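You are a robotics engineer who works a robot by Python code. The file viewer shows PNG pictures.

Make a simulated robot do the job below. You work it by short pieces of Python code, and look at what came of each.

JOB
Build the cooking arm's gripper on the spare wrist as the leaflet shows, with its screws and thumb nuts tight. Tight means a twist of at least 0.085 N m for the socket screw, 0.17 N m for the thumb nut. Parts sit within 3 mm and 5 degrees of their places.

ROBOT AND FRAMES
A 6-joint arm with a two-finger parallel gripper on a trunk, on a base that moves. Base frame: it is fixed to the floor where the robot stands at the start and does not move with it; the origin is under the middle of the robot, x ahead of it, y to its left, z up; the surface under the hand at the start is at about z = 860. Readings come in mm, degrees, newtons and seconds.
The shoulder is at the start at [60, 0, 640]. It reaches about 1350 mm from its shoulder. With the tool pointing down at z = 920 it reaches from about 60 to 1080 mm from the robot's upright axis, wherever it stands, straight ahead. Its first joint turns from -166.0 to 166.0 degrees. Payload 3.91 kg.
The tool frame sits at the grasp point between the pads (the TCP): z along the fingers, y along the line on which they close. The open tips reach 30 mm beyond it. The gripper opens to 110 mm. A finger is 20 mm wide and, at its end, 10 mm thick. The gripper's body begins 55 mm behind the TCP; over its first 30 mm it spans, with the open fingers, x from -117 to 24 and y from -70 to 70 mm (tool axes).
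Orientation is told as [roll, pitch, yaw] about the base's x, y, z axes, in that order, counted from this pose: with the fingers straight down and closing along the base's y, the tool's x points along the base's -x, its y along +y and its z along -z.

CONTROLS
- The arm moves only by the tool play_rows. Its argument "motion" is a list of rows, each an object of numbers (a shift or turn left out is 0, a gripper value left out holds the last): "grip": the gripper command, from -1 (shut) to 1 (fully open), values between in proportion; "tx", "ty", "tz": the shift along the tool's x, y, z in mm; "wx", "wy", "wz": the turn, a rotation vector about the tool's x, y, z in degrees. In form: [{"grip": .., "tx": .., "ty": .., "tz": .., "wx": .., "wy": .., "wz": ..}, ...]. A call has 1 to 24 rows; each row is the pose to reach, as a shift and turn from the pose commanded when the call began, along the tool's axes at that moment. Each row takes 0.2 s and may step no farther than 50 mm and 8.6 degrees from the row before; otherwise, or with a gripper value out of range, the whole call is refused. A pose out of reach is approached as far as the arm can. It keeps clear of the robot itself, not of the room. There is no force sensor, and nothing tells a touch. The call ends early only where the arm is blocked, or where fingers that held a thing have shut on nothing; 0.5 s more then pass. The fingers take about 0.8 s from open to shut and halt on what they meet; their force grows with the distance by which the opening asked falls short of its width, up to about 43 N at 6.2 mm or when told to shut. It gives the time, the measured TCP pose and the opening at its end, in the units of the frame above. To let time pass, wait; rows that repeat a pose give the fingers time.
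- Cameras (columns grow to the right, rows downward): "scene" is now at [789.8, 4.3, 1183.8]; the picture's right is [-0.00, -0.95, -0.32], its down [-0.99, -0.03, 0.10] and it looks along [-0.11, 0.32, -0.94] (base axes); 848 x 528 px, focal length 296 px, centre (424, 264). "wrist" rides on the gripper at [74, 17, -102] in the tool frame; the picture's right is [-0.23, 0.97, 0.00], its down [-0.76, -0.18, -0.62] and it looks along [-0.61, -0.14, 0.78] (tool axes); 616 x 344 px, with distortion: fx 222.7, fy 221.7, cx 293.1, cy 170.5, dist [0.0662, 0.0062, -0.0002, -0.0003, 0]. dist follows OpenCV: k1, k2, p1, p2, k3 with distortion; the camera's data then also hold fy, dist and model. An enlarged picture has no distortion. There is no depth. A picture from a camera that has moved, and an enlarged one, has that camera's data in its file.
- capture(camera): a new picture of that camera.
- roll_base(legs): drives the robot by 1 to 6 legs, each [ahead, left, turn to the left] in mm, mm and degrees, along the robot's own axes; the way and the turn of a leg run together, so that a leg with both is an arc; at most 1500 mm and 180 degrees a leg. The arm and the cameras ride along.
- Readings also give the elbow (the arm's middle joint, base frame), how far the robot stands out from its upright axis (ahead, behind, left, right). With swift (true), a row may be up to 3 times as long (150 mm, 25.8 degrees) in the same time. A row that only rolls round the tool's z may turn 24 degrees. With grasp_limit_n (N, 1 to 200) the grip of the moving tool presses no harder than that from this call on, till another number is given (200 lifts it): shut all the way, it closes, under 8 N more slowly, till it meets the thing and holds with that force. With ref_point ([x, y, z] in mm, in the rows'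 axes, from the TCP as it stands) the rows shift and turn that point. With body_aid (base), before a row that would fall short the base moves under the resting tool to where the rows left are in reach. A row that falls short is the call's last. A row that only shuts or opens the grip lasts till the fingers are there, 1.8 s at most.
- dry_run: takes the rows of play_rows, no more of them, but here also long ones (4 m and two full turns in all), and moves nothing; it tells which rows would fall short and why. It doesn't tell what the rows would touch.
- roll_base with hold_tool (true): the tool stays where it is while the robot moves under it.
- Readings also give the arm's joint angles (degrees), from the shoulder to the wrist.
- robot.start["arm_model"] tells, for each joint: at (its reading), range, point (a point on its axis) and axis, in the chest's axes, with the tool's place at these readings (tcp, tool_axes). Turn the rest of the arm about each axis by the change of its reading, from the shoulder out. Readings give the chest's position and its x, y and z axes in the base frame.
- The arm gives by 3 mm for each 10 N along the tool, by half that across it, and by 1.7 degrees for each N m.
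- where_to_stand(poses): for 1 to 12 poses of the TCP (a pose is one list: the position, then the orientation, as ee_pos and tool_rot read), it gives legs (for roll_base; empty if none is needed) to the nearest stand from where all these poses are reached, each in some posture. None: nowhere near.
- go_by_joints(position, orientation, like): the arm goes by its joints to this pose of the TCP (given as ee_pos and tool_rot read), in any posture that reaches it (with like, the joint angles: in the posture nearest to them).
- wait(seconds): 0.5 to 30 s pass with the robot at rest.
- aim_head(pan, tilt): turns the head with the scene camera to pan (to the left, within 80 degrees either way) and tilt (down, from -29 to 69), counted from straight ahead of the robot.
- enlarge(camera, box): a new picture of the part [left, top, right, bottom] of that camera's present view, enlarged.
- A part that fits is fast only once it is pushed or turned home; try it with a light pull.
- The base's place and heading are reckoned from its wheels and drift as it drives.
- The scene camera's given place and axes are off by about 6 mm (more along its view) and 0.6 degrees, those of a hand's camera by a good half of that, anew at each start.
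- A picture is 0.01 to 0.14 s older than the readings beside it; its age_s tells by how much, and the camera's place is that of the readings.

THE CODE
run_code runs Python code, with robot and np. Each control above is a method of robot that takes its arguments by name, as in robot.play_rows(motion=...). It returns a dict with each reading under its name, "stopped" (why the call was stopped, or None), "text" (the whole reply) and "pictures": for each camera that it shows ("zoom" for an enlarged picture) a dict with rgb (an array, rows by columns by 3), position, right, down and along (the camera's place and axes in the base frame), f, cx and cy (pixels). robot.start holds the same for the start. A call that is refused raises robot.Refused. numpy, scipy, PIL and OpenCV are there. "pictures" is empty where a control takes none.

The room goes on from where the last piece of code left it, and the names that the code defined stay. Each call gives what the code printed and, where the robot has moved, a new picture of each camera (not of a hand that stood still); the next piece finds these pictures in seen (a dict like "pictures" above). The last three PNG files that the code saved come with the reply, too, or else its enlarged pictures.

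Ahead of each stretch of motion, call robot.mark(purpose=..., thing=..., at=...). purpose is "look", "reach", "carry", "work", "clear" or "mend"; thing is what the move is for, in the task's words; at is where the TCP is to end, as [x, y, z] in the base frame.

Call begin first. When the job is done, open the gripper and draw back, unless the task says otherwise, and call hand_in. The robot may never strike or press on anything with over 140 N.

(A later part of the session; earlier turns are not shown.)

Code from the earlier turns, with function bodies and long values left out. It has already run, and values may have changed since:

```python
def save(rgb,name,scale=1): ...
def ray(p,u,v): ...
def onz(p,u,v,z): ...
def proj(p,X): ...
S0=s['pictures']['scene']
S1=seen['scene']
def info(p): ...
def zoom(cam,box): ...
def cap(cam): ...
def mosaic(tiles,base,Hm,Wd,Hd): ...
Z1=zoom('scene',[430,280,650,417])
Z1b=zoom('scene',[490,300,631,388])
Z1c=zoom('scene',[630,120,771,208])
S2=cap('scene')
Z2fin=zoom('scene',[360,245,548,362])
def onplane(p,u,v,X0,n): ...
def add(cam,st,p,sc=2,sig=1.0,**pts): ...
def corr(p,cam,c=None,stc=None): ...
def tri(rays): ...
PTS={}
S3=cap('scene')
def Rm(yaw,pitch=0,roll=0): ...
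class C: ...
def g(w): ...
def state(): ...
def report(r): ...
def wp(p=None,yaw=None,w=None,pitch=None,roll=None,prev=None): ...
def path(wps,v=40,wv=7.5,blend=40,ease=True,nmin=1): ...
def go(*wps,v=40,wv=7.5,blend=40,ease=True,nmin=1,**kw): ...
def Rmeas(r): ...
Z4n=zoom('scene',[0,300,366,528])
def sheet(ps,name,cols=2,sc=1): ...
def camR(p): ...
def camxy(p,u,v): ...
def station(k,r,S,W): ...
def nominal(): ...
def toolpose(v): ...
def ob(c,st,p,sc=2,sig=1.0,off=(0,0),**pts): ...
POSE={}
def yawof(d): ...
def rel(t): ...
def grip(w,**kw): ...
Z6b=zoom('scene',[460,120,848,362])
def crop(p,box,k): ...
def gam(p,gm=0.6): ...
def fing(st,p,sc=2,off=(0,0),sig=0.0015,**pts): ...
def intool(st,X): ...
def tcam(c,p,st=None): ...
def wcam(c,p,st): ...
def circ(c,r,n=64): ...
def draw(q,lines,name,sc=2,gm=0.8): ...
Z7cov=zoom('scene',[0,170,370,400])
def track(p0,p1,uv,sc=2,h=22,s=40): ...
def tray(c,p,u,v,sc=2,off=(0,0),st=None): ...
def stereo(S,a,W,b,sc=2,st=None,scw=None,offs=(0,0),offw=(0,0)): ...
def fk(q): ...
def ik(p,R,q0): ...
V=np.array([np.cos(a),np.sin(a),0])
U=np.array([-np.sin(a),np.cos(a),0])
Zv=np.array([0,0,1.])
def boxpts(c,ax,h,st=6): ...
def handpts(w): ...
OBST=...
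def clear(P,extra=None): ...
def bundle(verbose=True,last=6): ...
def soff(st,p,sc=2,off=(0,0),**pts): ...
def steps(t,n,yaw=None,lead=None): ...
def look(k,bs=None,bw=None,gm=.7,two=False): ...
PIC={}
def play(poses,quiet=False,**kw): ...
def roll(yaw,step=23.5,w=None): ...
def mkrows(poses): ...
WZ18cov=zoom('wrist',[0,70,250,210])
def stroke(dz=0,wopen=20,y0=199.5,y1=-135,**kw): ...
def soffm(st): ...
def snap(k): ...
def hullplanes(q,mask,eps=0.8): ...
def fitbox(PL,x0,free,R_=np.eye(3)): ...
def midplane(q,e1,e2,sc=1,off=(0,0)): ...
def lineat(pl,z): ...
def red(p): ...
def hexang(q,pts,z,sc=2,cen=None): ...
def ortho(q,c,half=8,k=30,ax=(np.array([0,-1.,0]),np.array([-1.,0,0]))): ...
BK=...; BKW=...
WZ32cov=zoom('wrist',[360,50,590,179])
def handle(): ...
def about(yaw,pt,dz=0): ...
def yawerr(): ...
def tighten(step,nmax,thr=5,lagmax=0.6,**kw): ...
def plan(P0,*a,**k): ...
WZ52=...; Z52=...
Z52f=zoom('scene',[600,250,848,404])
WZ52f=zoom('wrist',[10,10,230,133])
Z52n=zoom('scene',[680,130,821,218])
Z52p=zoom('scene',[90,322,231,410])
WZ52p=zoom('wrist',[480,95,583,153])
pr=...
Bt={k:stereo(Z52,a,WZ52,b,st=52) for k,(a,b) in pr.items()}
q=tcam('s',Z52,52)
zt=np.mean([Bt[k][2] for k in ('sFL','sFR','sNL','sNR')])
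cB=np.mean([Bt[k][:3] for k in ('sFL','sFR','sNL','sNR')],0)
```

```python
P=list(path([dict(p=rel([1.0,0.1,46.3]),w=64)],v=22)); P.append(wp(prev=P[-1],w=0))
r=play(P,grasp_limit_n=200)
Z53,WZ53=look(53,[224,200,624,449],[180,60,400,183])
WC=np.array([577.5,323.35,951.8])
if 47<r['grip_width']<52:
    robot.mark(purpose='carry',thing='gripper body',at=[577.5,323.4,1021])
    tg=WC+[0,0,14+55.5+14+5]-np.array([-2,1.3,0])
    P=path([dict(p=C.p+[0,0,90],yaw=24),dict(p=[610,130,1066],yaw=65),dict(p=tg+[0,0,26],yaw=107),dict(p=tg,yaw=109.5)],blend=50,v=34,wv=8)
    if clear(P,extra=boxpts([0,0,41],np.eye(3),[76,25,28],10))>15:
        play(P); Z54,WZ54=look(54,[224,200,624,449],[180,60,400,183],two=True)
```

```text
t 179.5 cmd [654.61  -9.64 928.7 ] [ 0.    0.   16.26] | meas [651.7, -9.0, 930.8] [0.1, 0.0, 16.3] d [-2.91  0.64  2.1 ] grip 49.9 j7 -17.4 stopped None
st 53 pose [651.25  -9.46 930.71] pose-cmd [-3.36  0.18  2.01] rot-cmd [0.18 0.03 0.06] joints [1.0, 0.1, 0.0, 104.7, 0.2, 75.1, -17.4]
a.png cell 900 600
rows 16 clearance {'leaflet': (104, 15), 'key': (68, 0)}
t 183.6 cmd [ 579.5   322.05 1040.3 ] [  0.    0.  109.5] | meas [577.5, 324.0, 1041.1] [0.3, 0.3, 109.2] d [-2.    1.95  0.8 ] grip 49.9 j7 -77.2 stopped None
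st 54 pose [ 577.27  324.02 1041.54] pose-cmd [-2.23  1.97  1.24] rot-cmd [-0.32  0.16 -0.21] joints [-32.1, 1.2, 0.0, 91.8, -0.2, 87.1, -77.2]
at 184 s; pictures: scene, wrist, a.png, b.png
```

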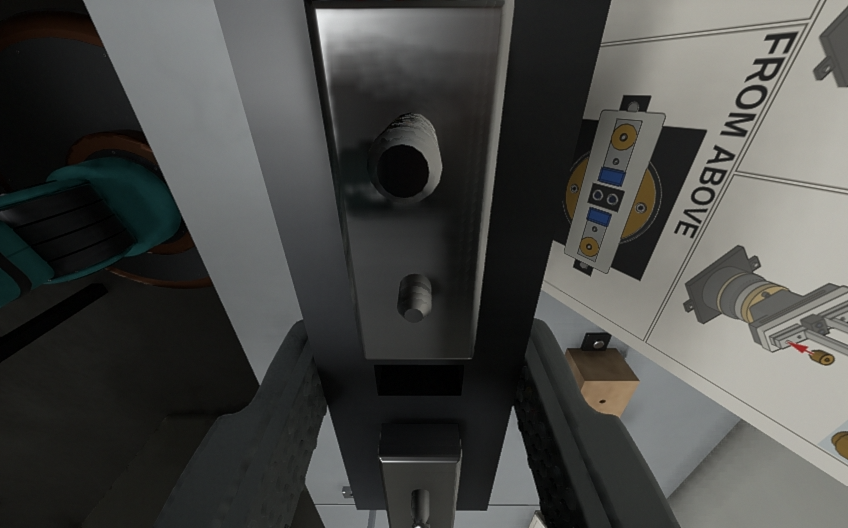

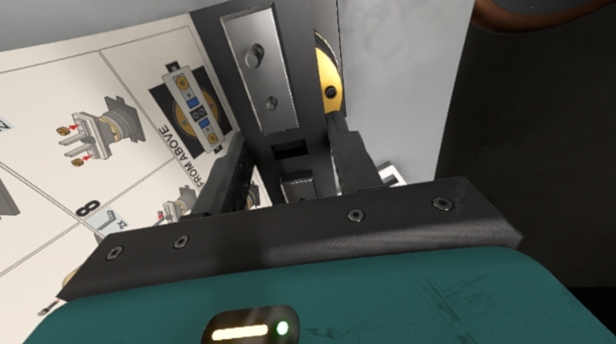

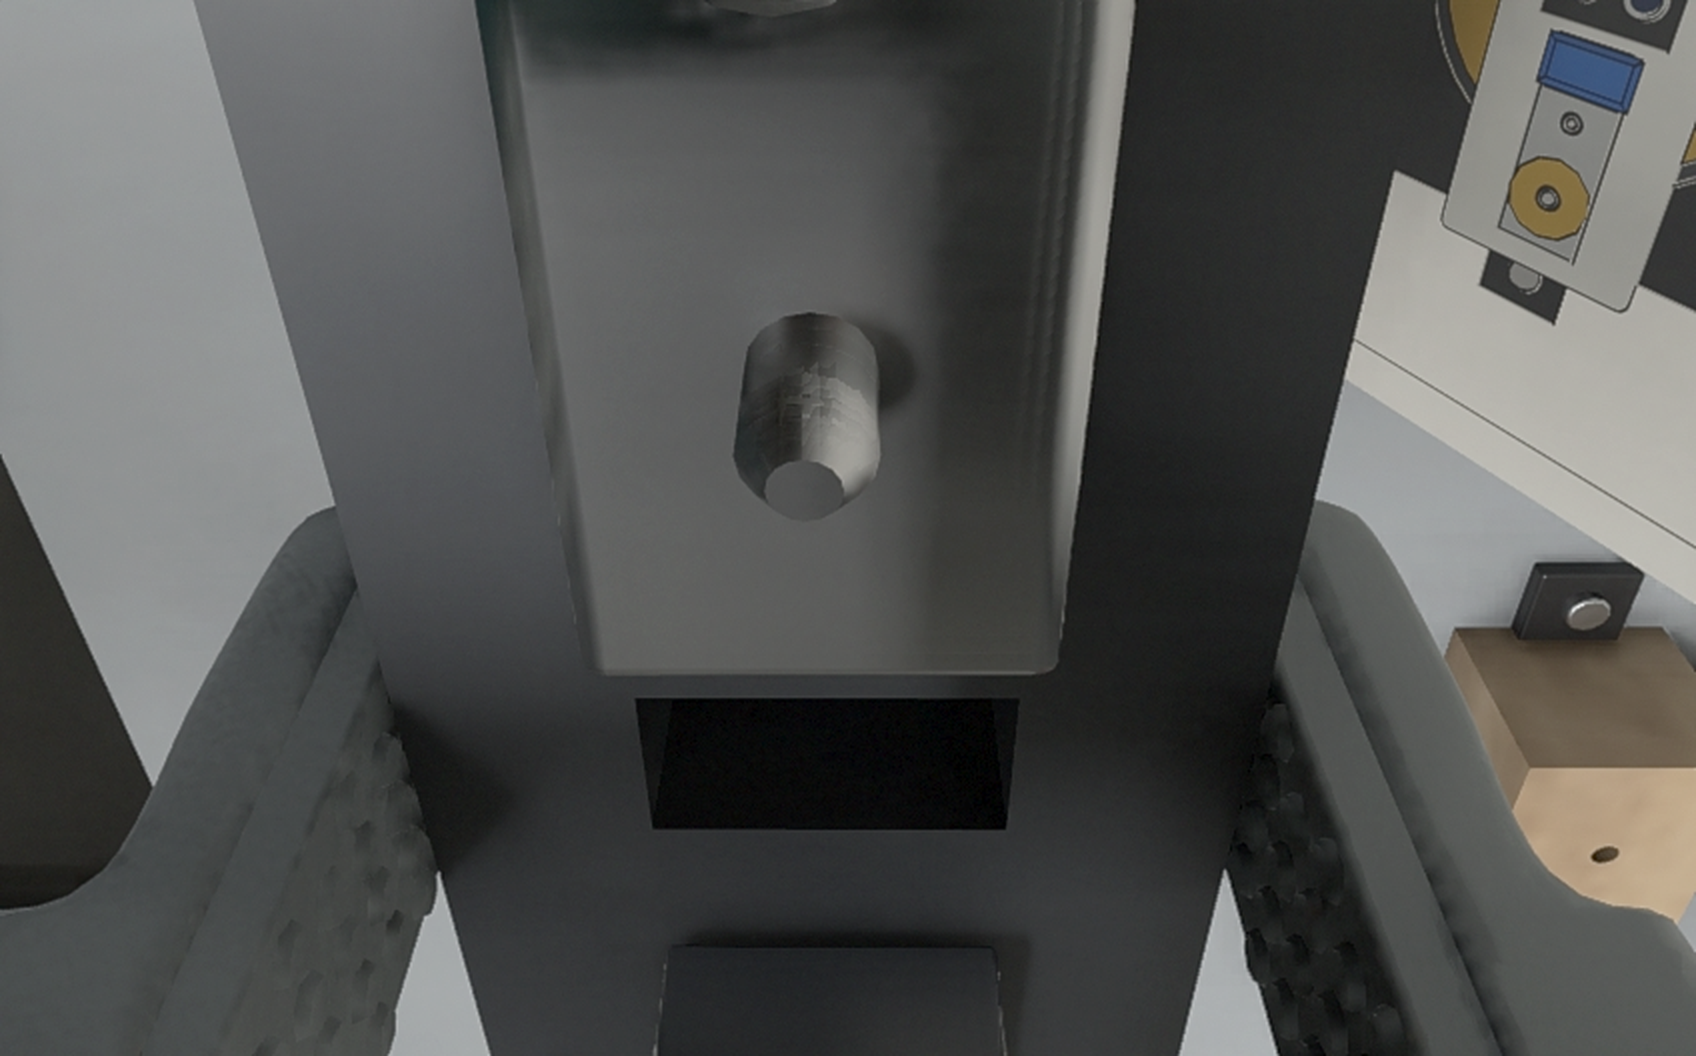

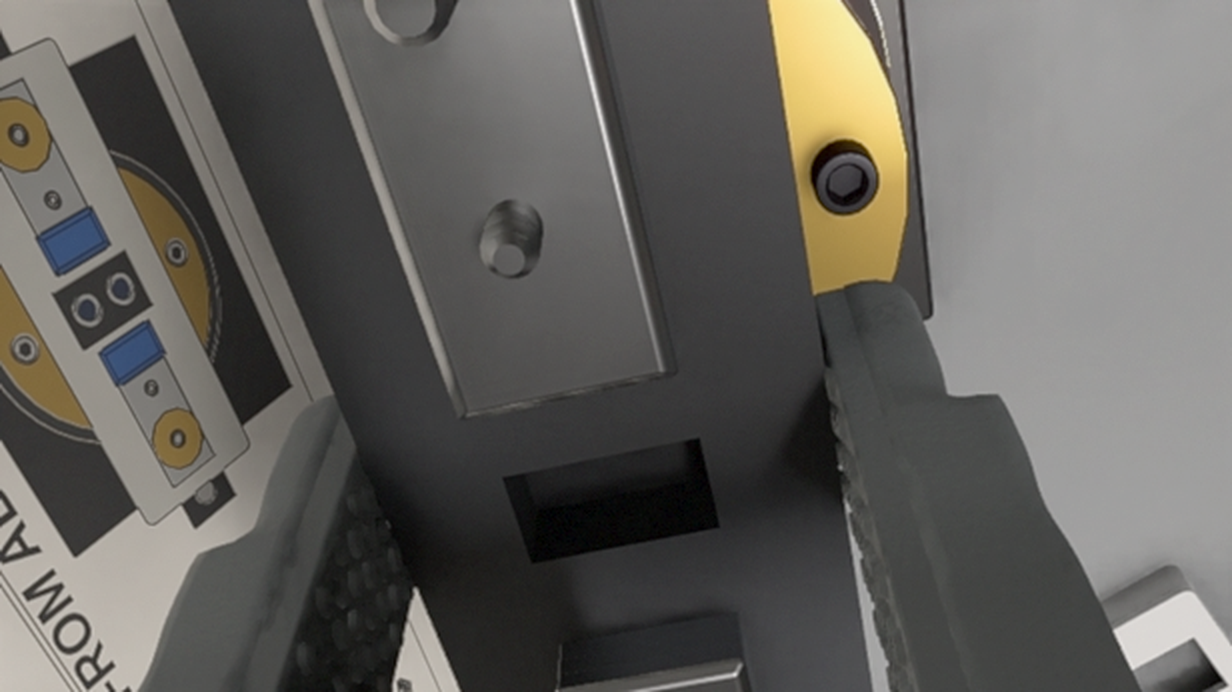

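```python
pr=dict(sFL=((635,698),(720,527)),sFR=((1020,699),(532,563)),sNL=((652,829),(699,437)),sNR=((1007,830),(502,477)))
Bt={k:stereo(Z54,a,WZ54,b,st=54) for k,(a,b) in pr.items()}
for k,v in Bt.items(): print(k,v)
cB=np.mean([v[:3] for v in Bt.values()],0); print('centre',cB)
def onx(q,u,v,x): o,d=ray(q,u,v); return o+d*(x-o[0])/d[0]
print('pinF',onx(tcam('s',Z54,54),804/2,491/2,cB[0]-35.4),'pinN',onz(tcam('w',WZ54),509/2,259/2,cB[2]-16.4), 'far corners',onx(tcam('s',PIC[54][0],54),356,510,cB[0]+76.2))
print('same as on table?',track(Z53,Z54,(804,491)),track(WZ53,WZ54,(509,259)))
def wristcentre(st,WZ,uv,zs=957.5):
    P,R=POSE[st]; X=onz(wcam('w',WZ,st),uv[0]/2,uv[1]/2,zs); sh=np.array([543.72,311.3,zs])-X; print('pose shift',sh); POSE[st]=(P+sh,R)
wristcentre(54,WZ54,(846,183))
print('boss top in tool',intool(54,WC+[0,0,14]),'body bottom',cB+[0,0,55.5])
```

```text
sFL [-8.36 10.9  14.42  0.21]
sFR [ -8.34 -11.01  14.32   0.26]
sNL [ 3.51 10.9  14.41  0.11]
sNR [  3.51 -11.    14.31   0.21]
centre [-2.42 -0.05 14.36]
pinF [-37.82  -0.07  -1.92] pinN [33.27  0.03 -2.04] far corners [73.78 25.32 14.55]
same as on table? (np.float64(856.616218984127), np.float64(513.7210870981216)) (np.float64(527.529843389988), np.float64(269.7980133295059))
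pose shift [ 0.06 -0.05  0.  ]
boss top in tool [ 0.31 -0.29 75.74] body bottom [-2.42 -0.05 69.86]
at 184 s; pictures: none, as the robot has not moved
```

```python
play([wp(p=rel([1.5*f,-0.1*f,4.5*f]),yaw=109.5+.2*f) for f in (.5,1)])
BB=[224,200,624,449]; BBW=[180,60,400,183]
Z55,WZ55=look(55,BB,BBW)
uv=track(WZ54,WZ55,(846,183),h=18,s=20); wristcentre(55,WZ55,uv); print(uv,'offset',intool(55,WC+[0,0,14])-cB-[0,0,55.5])
```

```text
t 184.4 cmd [ 580.09  320.67 1035.8 ] [  0.    0.  109.7] | meas [578.4, 321.2, 1036.7] [0.3, 0.3, 109.2] d [-1.69  0.53  0.9 ] grip 49.9 j7 -77.4 stopped None
st 55 pose [ 578.24  321.46 1036.77] pose-cmd [-1.85  0.79  0.97] rot-cmd [-0.31  0.16 -0.42] joints [-31.9, 1.1, 0.0, 92.4, -0.2, 86.5, -77.4]
a.png cell 900 600
pose shift [0.03 0.41 0.  ]
(np.float64(853.7576951980591), np.float64(209.02238646894693)) offset [ 0.46 -0.02  1.1 ]
at 184 s; pictures: scene, wrist, a.png
```

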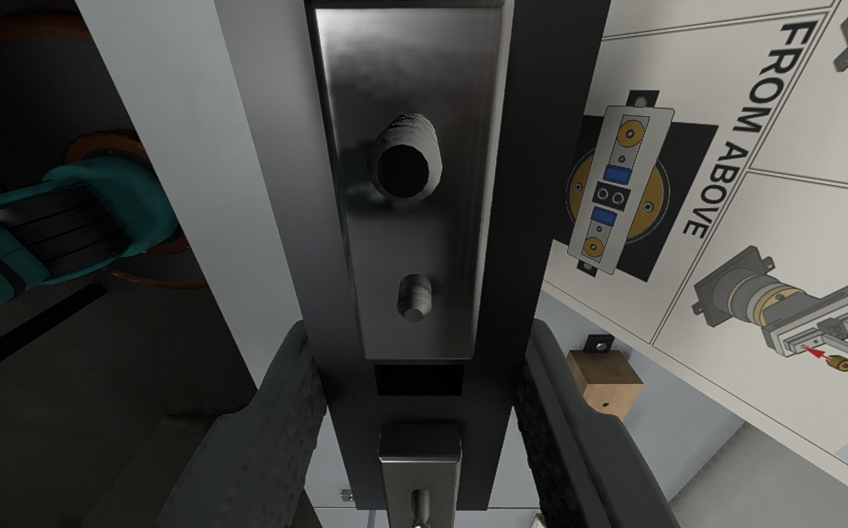

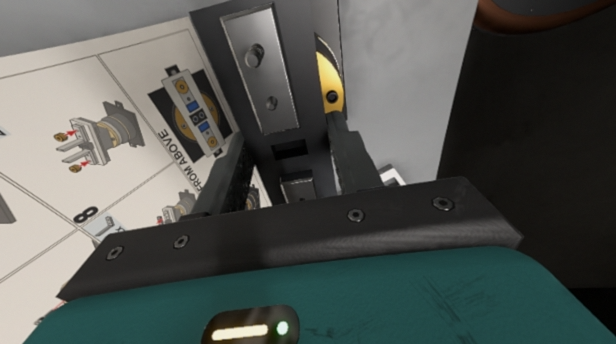

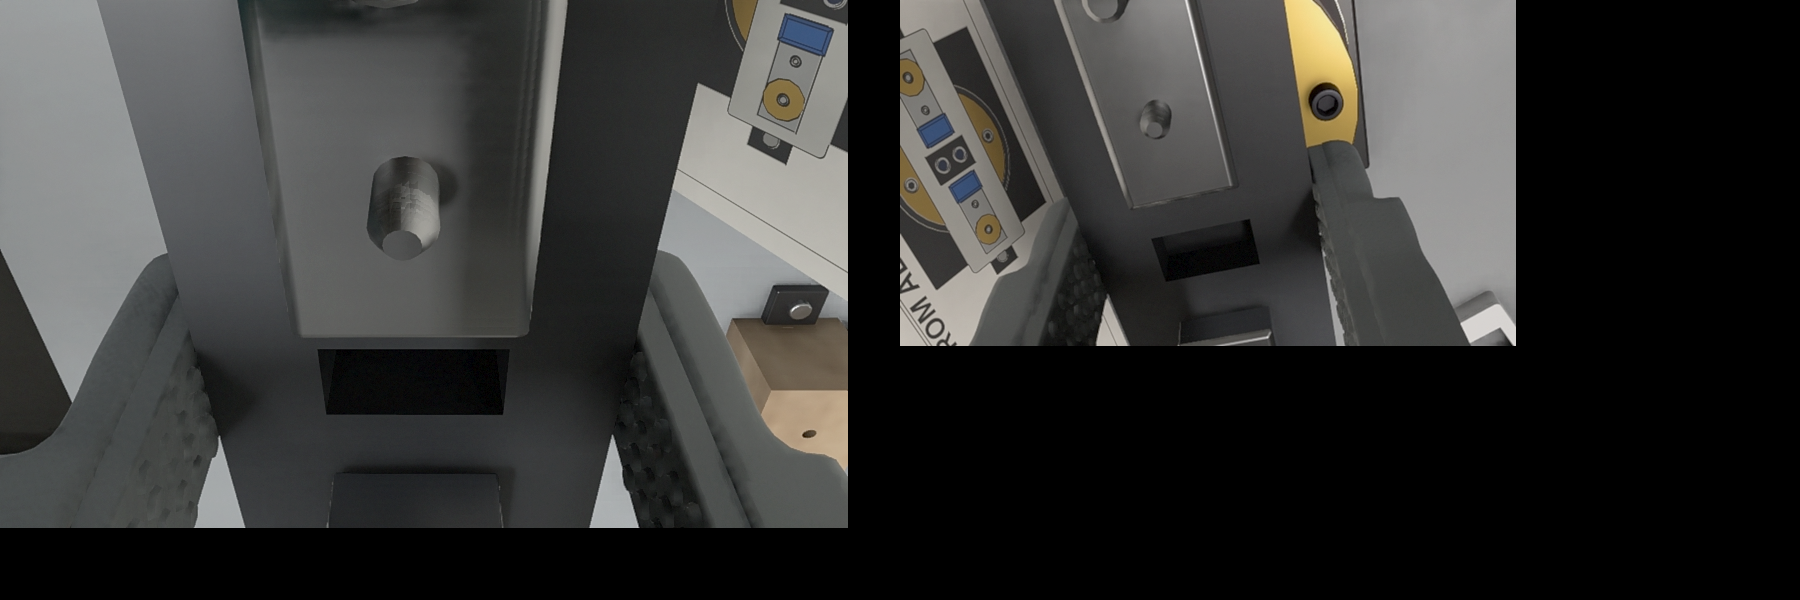

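```python
robot.mark(purpose='work',thing='gripper body',at=[578.3,321.3,1021.6])
play([wp(p=rel([0.1,0,z]),yaw=109.8) for z in (2.5,5.5,9,12.5,15.5,17.5)])
Z56,WZ56=look(56,BB,BBW); print('seat expected at',WC[2]+55.5+cB[2])
```

```text
t 186.1 cmd [ 580.13  320.58 1018.3 ] [  0.    0.  109.8] | meas [579.1, 320.7, 1023.1] [0.1, 0.1, 109.9] d [-1.03  0.12  4.8 ] grip 49.9 j7 -78.0 stopped None
st 56 pose [ 578.36  320.94 1022.84] pose-cmd [-1.76  0.36  4.54] rot-cmd [-0.04  0.15  0.05] joints [-31.8, 1.0, 0.0, 94.0, 0.0, 84.9, -78.0]
a.png cell 900 600
seat expected at 1021.6643199414855
at 186 s; pictures: scene, wrist, a.png
```

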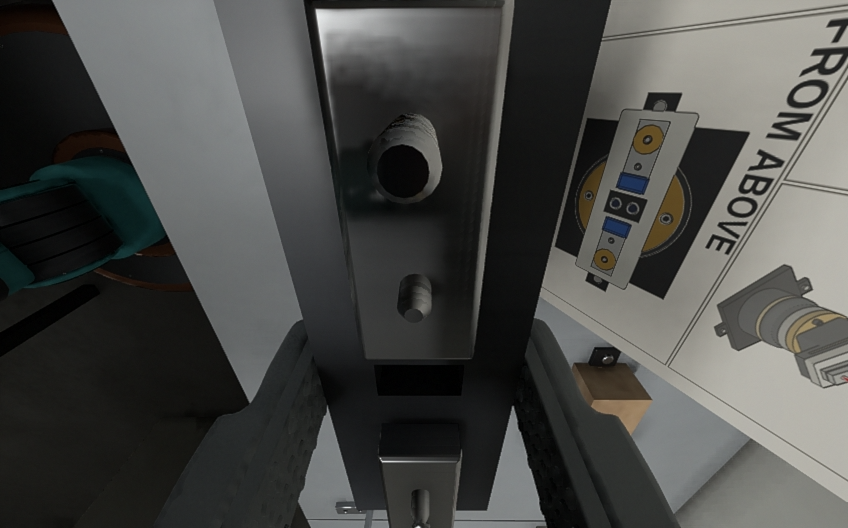

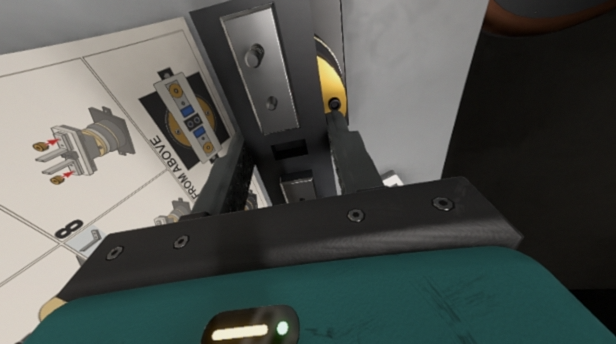

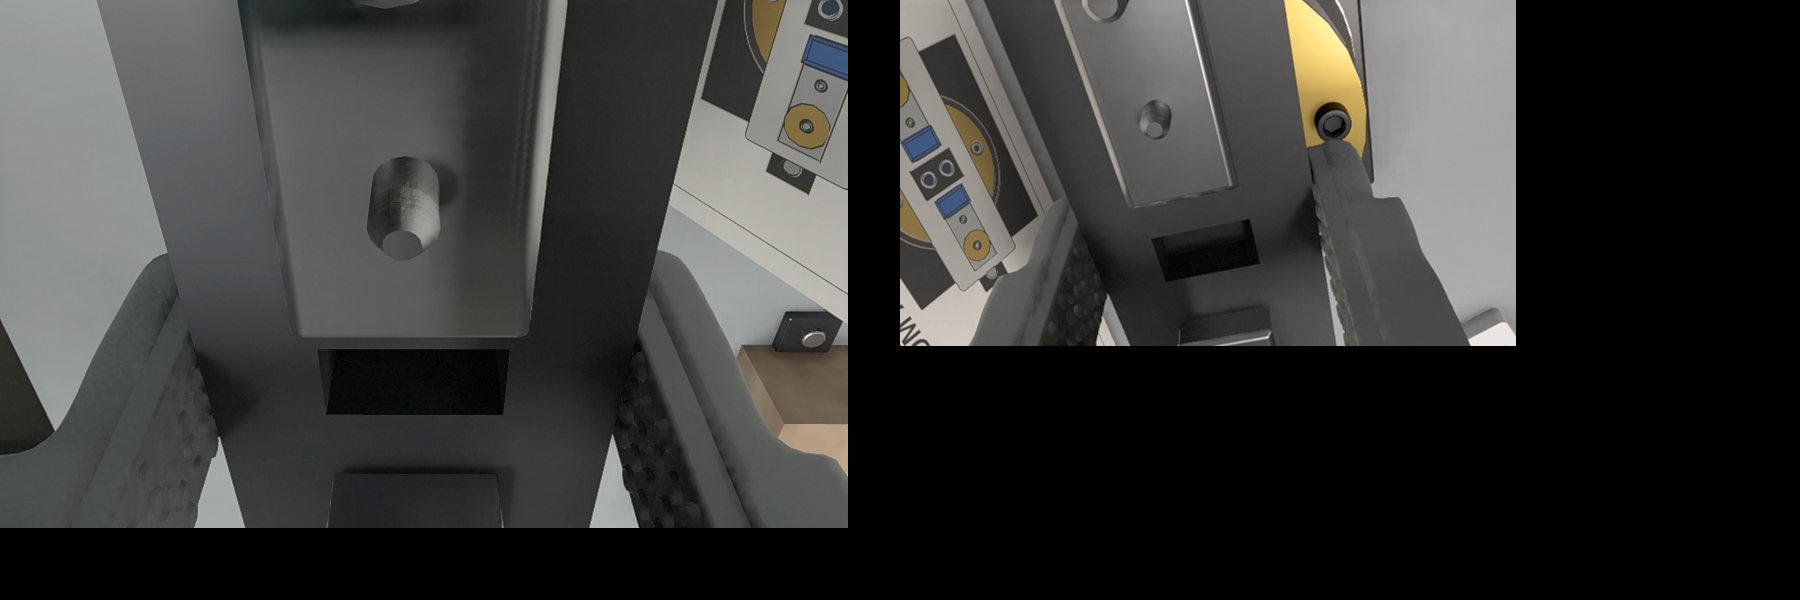

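```python
robot.mark(purpose='work',thing='gripper body',at=[579,321,1021.7])
play([wp(p=C.p+[0,0,-3.5]),wp(p=C.p+[0,0,-7])])
Z,WZ=look(57,BB,BBW)
print(POSE[57][0])
```

```text
t 186.7 cmd [ 580.13  320.58 1011.3 ] [  0.    0.  109.8] | meas [579.1, 320.7, 1023.1] [0.1, 0.1, 109.9] d [-1.03  0.12 11.8 ] grip 49.9 j7 -78.0 stopped None
st 57 pose [ 578.35  320.94 1022.81] pose-cmd [-1.78  0.36 11.51] rot-cmd [-0.04  0.14  0.05] joints [-31.8, 1.2, 0.0, 93.9, 0.0, 84.9, -78.0]
a.png cell 900 600
[ 578.35  320.94 1022.81]
at 187 s; pictures: scene, wrist, a.png
```

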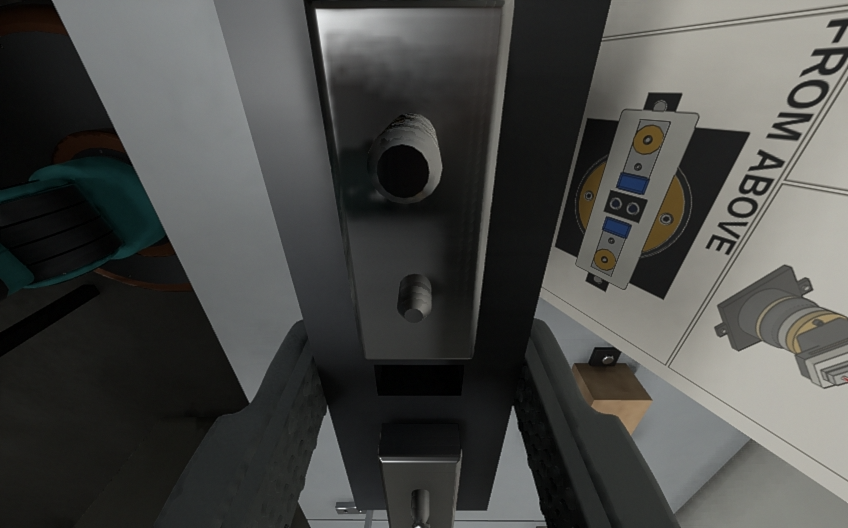

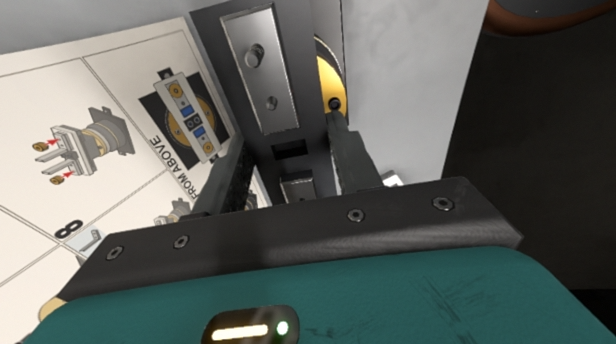

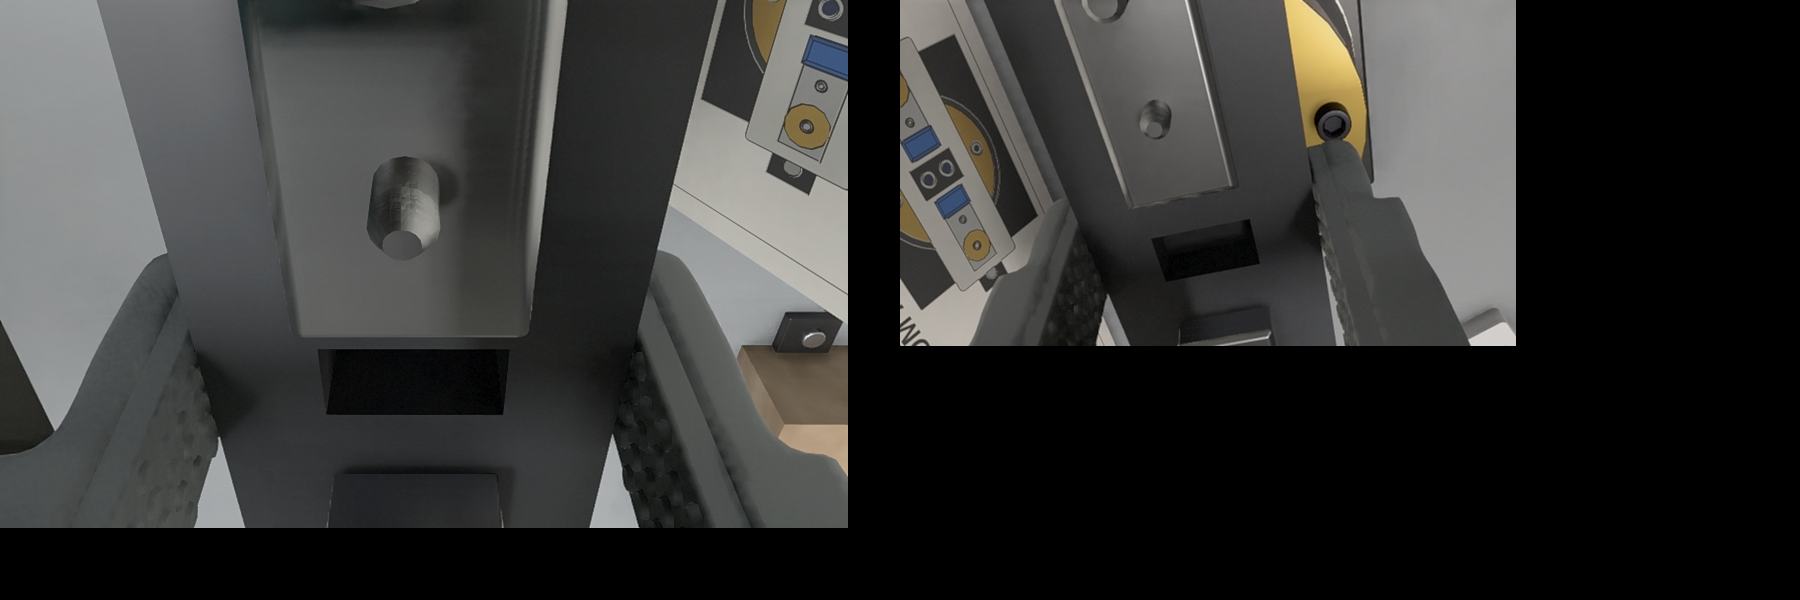

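```python
robot.mark(purpose='work',thing='gripper body',at=[579,321,1023])
play([wp(p=[*C.p[:2],1019]),wp(p=[*C.p[:2],1025.8])])
Z,WZ=look(58,BB,BBW)
```

```text
t 187.4 cmd [ 580.13  320.58 1025.8 ] [  0.    0.  109.8] | meas [579.1, 320.7, 1023.1] [0.1, 0.1, 109.9] d [-1.03  0.12 -2.7 ] grip 49.9 j7 -78.1 stopped None
st 58 pose [ 578.38  320.92 1022.85] pose-cmd [-1.75  0.35 -2.95] rot-cmd [-0.05  0.16  0.05] joints [-31.8, 1.0, 0.0, 94.0, 0.0, 85.0, -78.1]
a.png cell 900 600
at 187 s; pictures: scene, wrist, a.png
```

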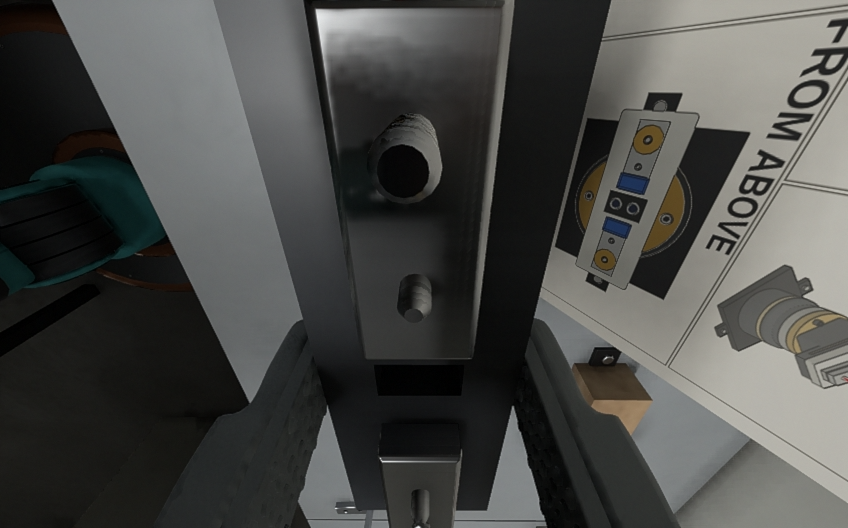

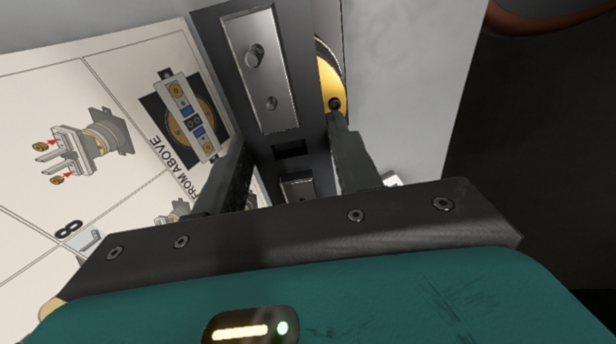

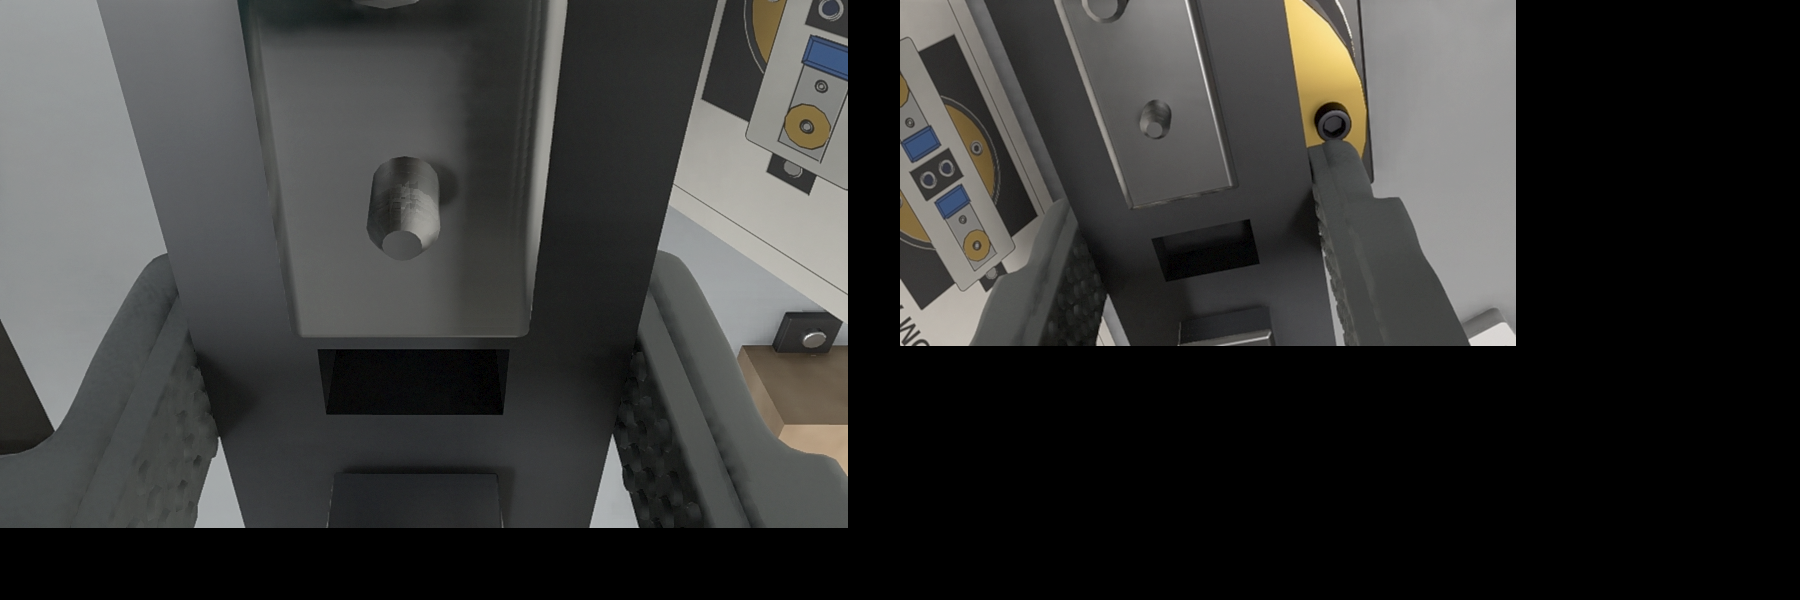

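```python
BC=POSE[58][0]+POSE[58][1]@np.array([-2.42,-0.05,14.36]); print(BC)
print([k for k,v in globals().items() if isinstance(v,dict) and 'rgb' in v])
print(list(PIC.keys()))
sheet([gam(WZ18cov,.8),gam(WZ32cov,.8),gam(Z7cov,.8),gam(PIC[37][0],.8)],'a.png')
```

```text
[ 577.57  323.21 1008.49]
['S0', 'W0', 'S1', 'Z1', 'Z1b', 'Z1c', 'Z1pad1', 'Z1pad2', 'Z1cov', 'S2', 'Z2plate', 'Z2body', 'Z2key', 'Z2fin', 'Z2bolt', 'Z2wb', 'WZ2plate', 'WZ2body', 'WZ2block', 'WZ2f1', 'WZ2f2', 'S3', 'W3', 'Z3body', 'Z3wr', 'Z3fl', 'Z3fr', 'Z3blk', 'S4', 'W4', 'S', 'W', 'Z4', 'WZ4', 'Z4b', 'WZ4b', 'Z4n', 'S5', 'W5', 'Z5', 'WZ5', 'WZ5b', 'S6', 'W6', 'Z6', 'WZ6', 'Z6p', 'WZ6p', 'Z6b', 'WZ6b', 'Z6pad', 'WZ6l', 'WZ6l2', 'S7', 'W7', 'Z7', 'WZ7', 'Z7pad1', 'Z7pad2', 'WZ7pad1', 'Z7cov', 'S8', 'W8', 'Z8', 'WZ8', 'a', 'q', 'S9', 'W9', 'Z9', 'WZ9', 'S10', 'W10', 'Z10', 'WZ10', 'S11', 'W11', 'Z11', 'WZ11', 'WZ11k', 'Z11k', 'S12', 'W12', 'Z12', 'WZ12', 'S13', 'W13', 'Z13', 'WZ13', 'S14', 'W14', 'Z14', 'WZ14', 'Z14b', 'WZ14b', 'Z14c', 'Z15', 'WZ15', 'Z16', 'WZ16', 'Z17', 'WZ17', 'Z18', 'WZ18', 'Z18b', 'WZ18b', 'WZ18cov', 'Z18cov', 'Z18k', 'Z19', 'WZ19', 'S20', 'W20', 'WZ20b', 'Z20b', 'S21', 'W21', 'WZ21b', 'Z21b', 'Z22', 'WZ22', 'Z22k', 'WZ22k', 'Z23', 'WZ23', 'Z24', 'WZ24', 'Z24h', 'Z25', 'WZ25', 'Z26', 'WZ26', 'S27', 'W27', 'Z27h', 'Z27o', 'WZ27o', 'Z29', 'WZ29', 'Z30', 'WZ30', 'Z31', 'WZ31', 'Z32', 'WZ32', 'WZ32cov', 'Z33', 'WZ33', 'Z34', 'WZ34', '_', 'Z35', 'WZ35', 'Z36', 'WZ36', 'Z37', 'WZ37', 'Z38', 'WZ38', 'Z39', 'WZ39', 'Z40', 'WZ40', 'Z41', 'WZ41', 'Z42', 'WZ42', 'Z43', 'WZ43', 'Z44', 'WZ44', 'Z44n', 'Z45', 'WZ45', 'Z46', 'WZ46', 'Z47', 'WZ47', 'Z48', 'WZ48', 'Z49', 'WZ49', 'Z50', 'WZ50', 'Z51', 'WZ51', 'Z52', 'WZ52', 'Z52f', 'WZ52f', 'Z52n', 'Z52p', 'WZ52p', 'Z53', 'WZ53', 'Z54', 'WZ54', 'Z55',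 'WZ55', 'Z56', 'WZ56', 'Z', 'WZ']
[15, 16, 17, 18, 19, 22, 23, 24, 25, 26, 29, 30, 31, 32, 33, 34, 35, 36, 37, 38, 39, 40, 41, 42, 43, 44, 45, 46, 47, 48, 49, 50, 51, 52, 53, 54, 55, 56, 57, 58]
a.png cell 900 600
at 187 s; pictures: a.png
```

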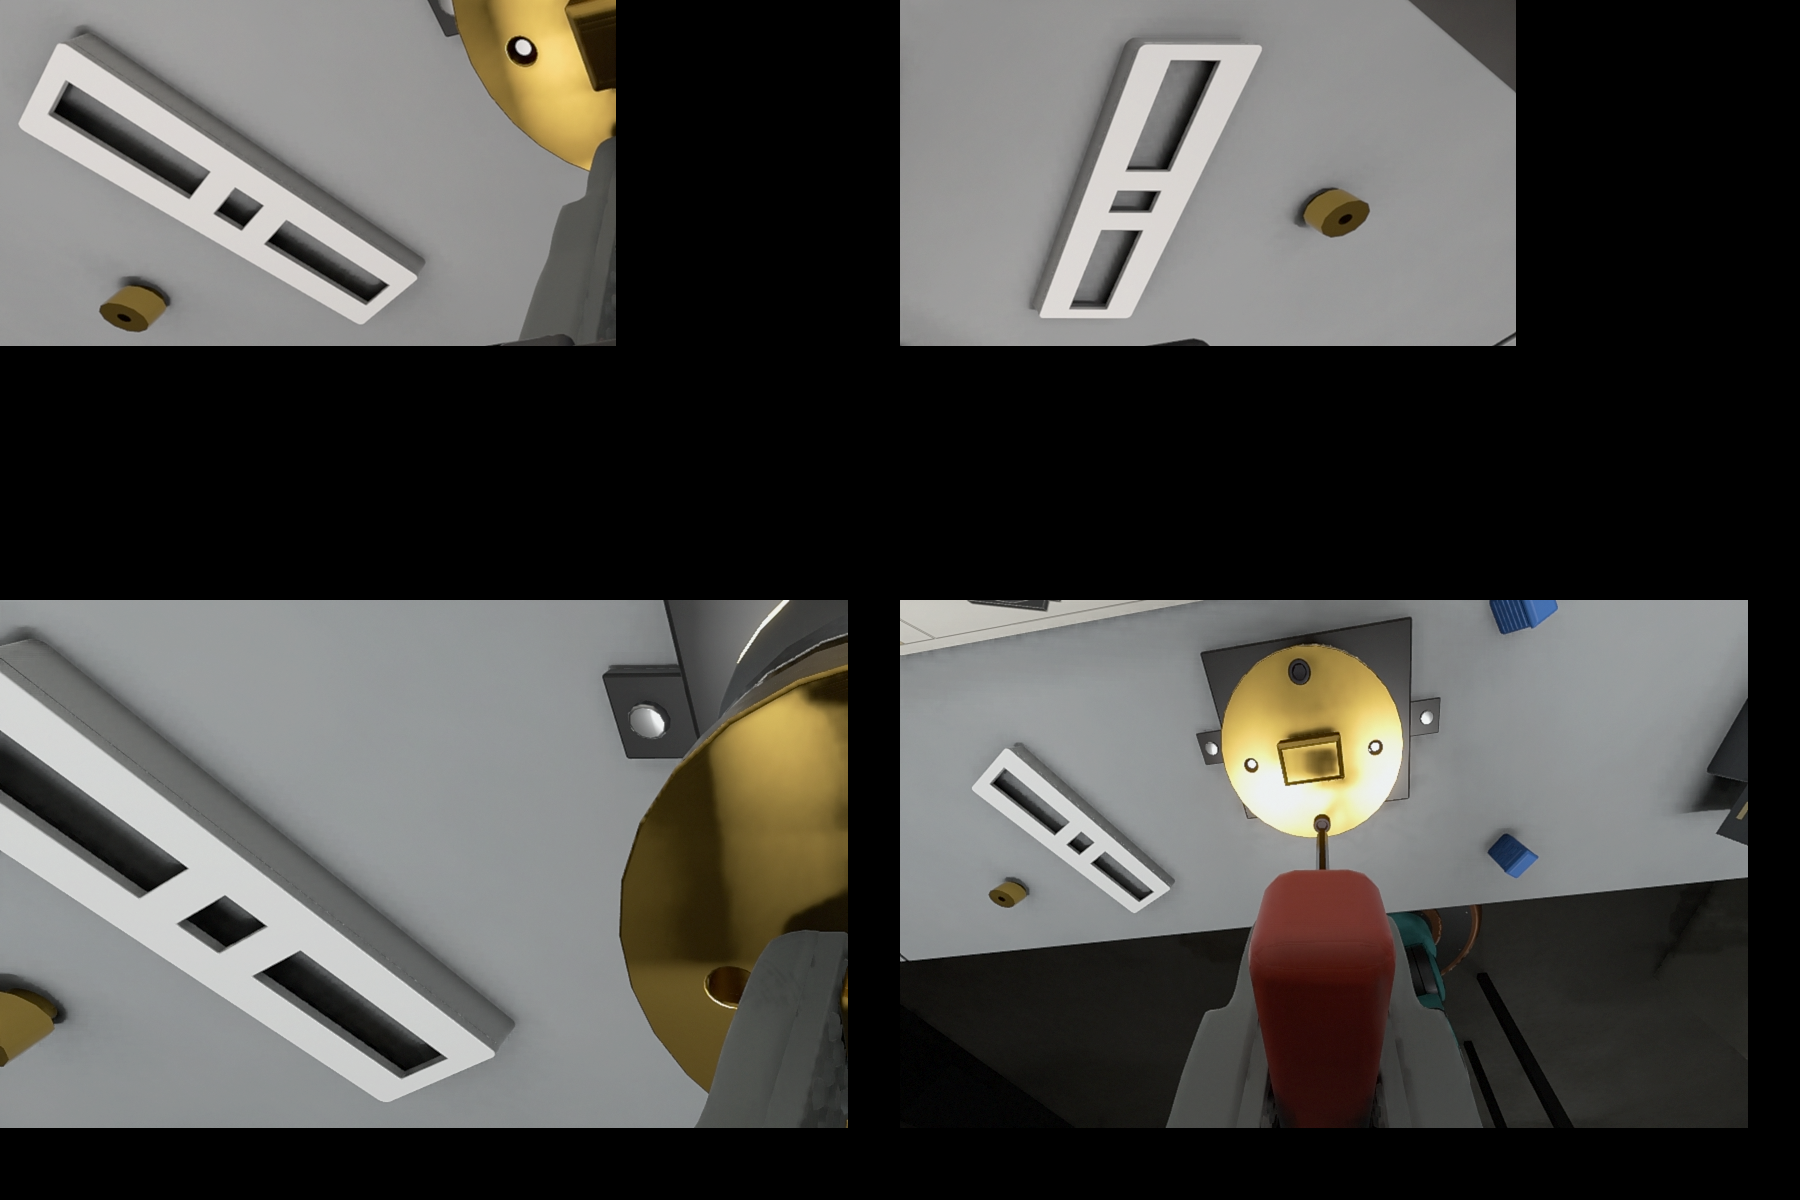

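```python
q18=wcam('w',WZ18cov,18); q32=wcam('w',WZ32cov,32); q7=wcam('s',Z7cov,7); q37=wcam('s',PIC[37][0],37)
A18=[(67,81),(48,119),(192,198),(211,172),(235,187),(214,214),(245,231),(264,205),(286,220),(264,243),(369,303),(389,285)]
A32=[(u-900,v) for u,v in [(1171,60),(1221,61),(1169,170),(1126,170),(1117,191),(1161,191),(1151,211),(1108,211),(1101,230),(1143,230),(1105,308),(1070,308)]]
A7=[(u,v-600) for u,v in [(188,868),(146,897),(219,895),(177,924),(226,954),(267,926),(295,950),(253,974),(402,1078),(448,1058)]]
X18=np.array([onz(q18,*a,878) for a in A18]); X32=np.array([onz(q32,*a,878) for a in A32]); X7=np.array([onz(q7,*a,878) for a in A7])
CW=[]
for i,x in enumerate(X18):
    j=np.linalg.norm(X32-x,axis=1).argmin(); k=np.linalg.norm(X7-x,axis=1); rays=[ray(q18,*A18[i]),ray(q32,*A32[j])]
    if k.min()<8: rays.append(ray(q7,*A7[k.argmin()]))
    X,e=tri(rays); CW.append(X); print(X,e)
CW=np.array(CW); c=CW.mean(0); u_,s_,vt=np.linalg.svd(CW[:,:2]-c[:2]); print(c,np.degrees(np.arctan2(vt[0,1],vt[0,0]))); print((CW[:,:2]-c[:2])@vt.T)
print('outer',[ ((onz(q18,*a,c[2])-c)[:2]@vt.T).round(1) for a in [(60,42),(17,126),(361,326),(419,277)]])
print('nut2',tri([ray(q18,124,318),ray(q32,445,218)]))
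```

```text
[502.9  558.17 871.22] [0.27670425561905215, 0.27670425561931283]
[487.45 568.68 876.3 ] [0.9696380934371556, 0.9696380934372161]
[448.53 533.42 871.13] [0.2341348166417744, 0.6993567140338027, 0.5106194889327417]
[465.64 517.29 872.28] [0.18896775697123233, 0.08969088830972964, 0.14588941285323395]
[457.93 510.08 871.86] [0.043166059503336796, 1.0402580051124939, 1.0426439145697184]
[440.73 525.84 871.57] [0.29618030339818324, 0.49360559634951867, 0.19936284643020996]
[432.28 515.01 872.33] [0.26691034485544846, 0.9651329879831118, 0.7018511022671398]
[449.35 500.07 872.32] [0.058878768576559215, 0.0468268185149383, 0.019507335966905383]
[440.82 493.39 871.43] [0.07229510008790002, 0.810352390839692, 0.8729063261745945]
[424.37 508.99 870.87] [0.3321378806310752, 0.525988540070515, 0.21203801345302237]
[386.6  468.34 871.43] [1.2341674172170527, 0.959595718089121, 0.37516306464430105]
[403.24 452.61 871.96] [0.30222241851962856, 0.04740404043622794, 0.2688180069971607]
[444.99 512.66 872.06] -134.43828273158294
[[-73.04   9.49]
 [-69.73  -8.9 ]
 [-17.3  -12.01]
 [-17.77  11.51]
 [ -7.22  11.04]
 [ -6.43 -12.26]
 [  7.21 -10.72]
 [  5.94  11.93]
 [ 16.67  10.51]
 [ 17.06 -12.15]
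 [ 72.52 -10.66]
 [ 72.1   12.23]]
outer [array([-79.9,  26.2]), array([-79.6, -29.6]), array([ 79.5, -27.8]), array([78.5, 29.4])]
nut2 (array([366.89, 597.73, 876.79]), [0.3827045654063942, 0.38270456540643616])
at 187 s; pictures: none, as the robot has not moved
```

```python
sheet([gam(S0,.7),gam(S1,.7),gam(S2,.7),gam(S3,.7)],'a.png')
sheet([gam(PIC[52][0],.7),gam(PIC[54][0],.7),gam(PIC[51][0],.7),gam(PIC[32][0],.7)],'b.png')
sheet([gam(Z1,.8),gam(Z1b,.8),gam(Z1c,.8),gam(Z2fin,.7)],'c.png')
for k in (0,1,2,3,51,52,54,32): 
    if k in POSE: print(k,POSE[k][0],yawof(POSE[k][1]) if False else np.degrees(np.arctan2(-POSE[k][1][1,0],-POSE[k][1][0,0])))
```

```text
a.png cell 900 600
b.png cell 900 600
c.png cell 900 600
3 [ 690.38  -26.98 1146.58] 0.022954767083864052
51 [ 837.02  103.11 1001.38] 19.314022615229366
52 [656.12  -9.23 975.29] 16.305173975825973
54 [ 577.34  323.97 1041.54] 109.29329288886774
32 [ 543.65  312.13 1067.2 ] 59.64649837533575
at 187 s; pictures: a.png, b.png, c.png
```

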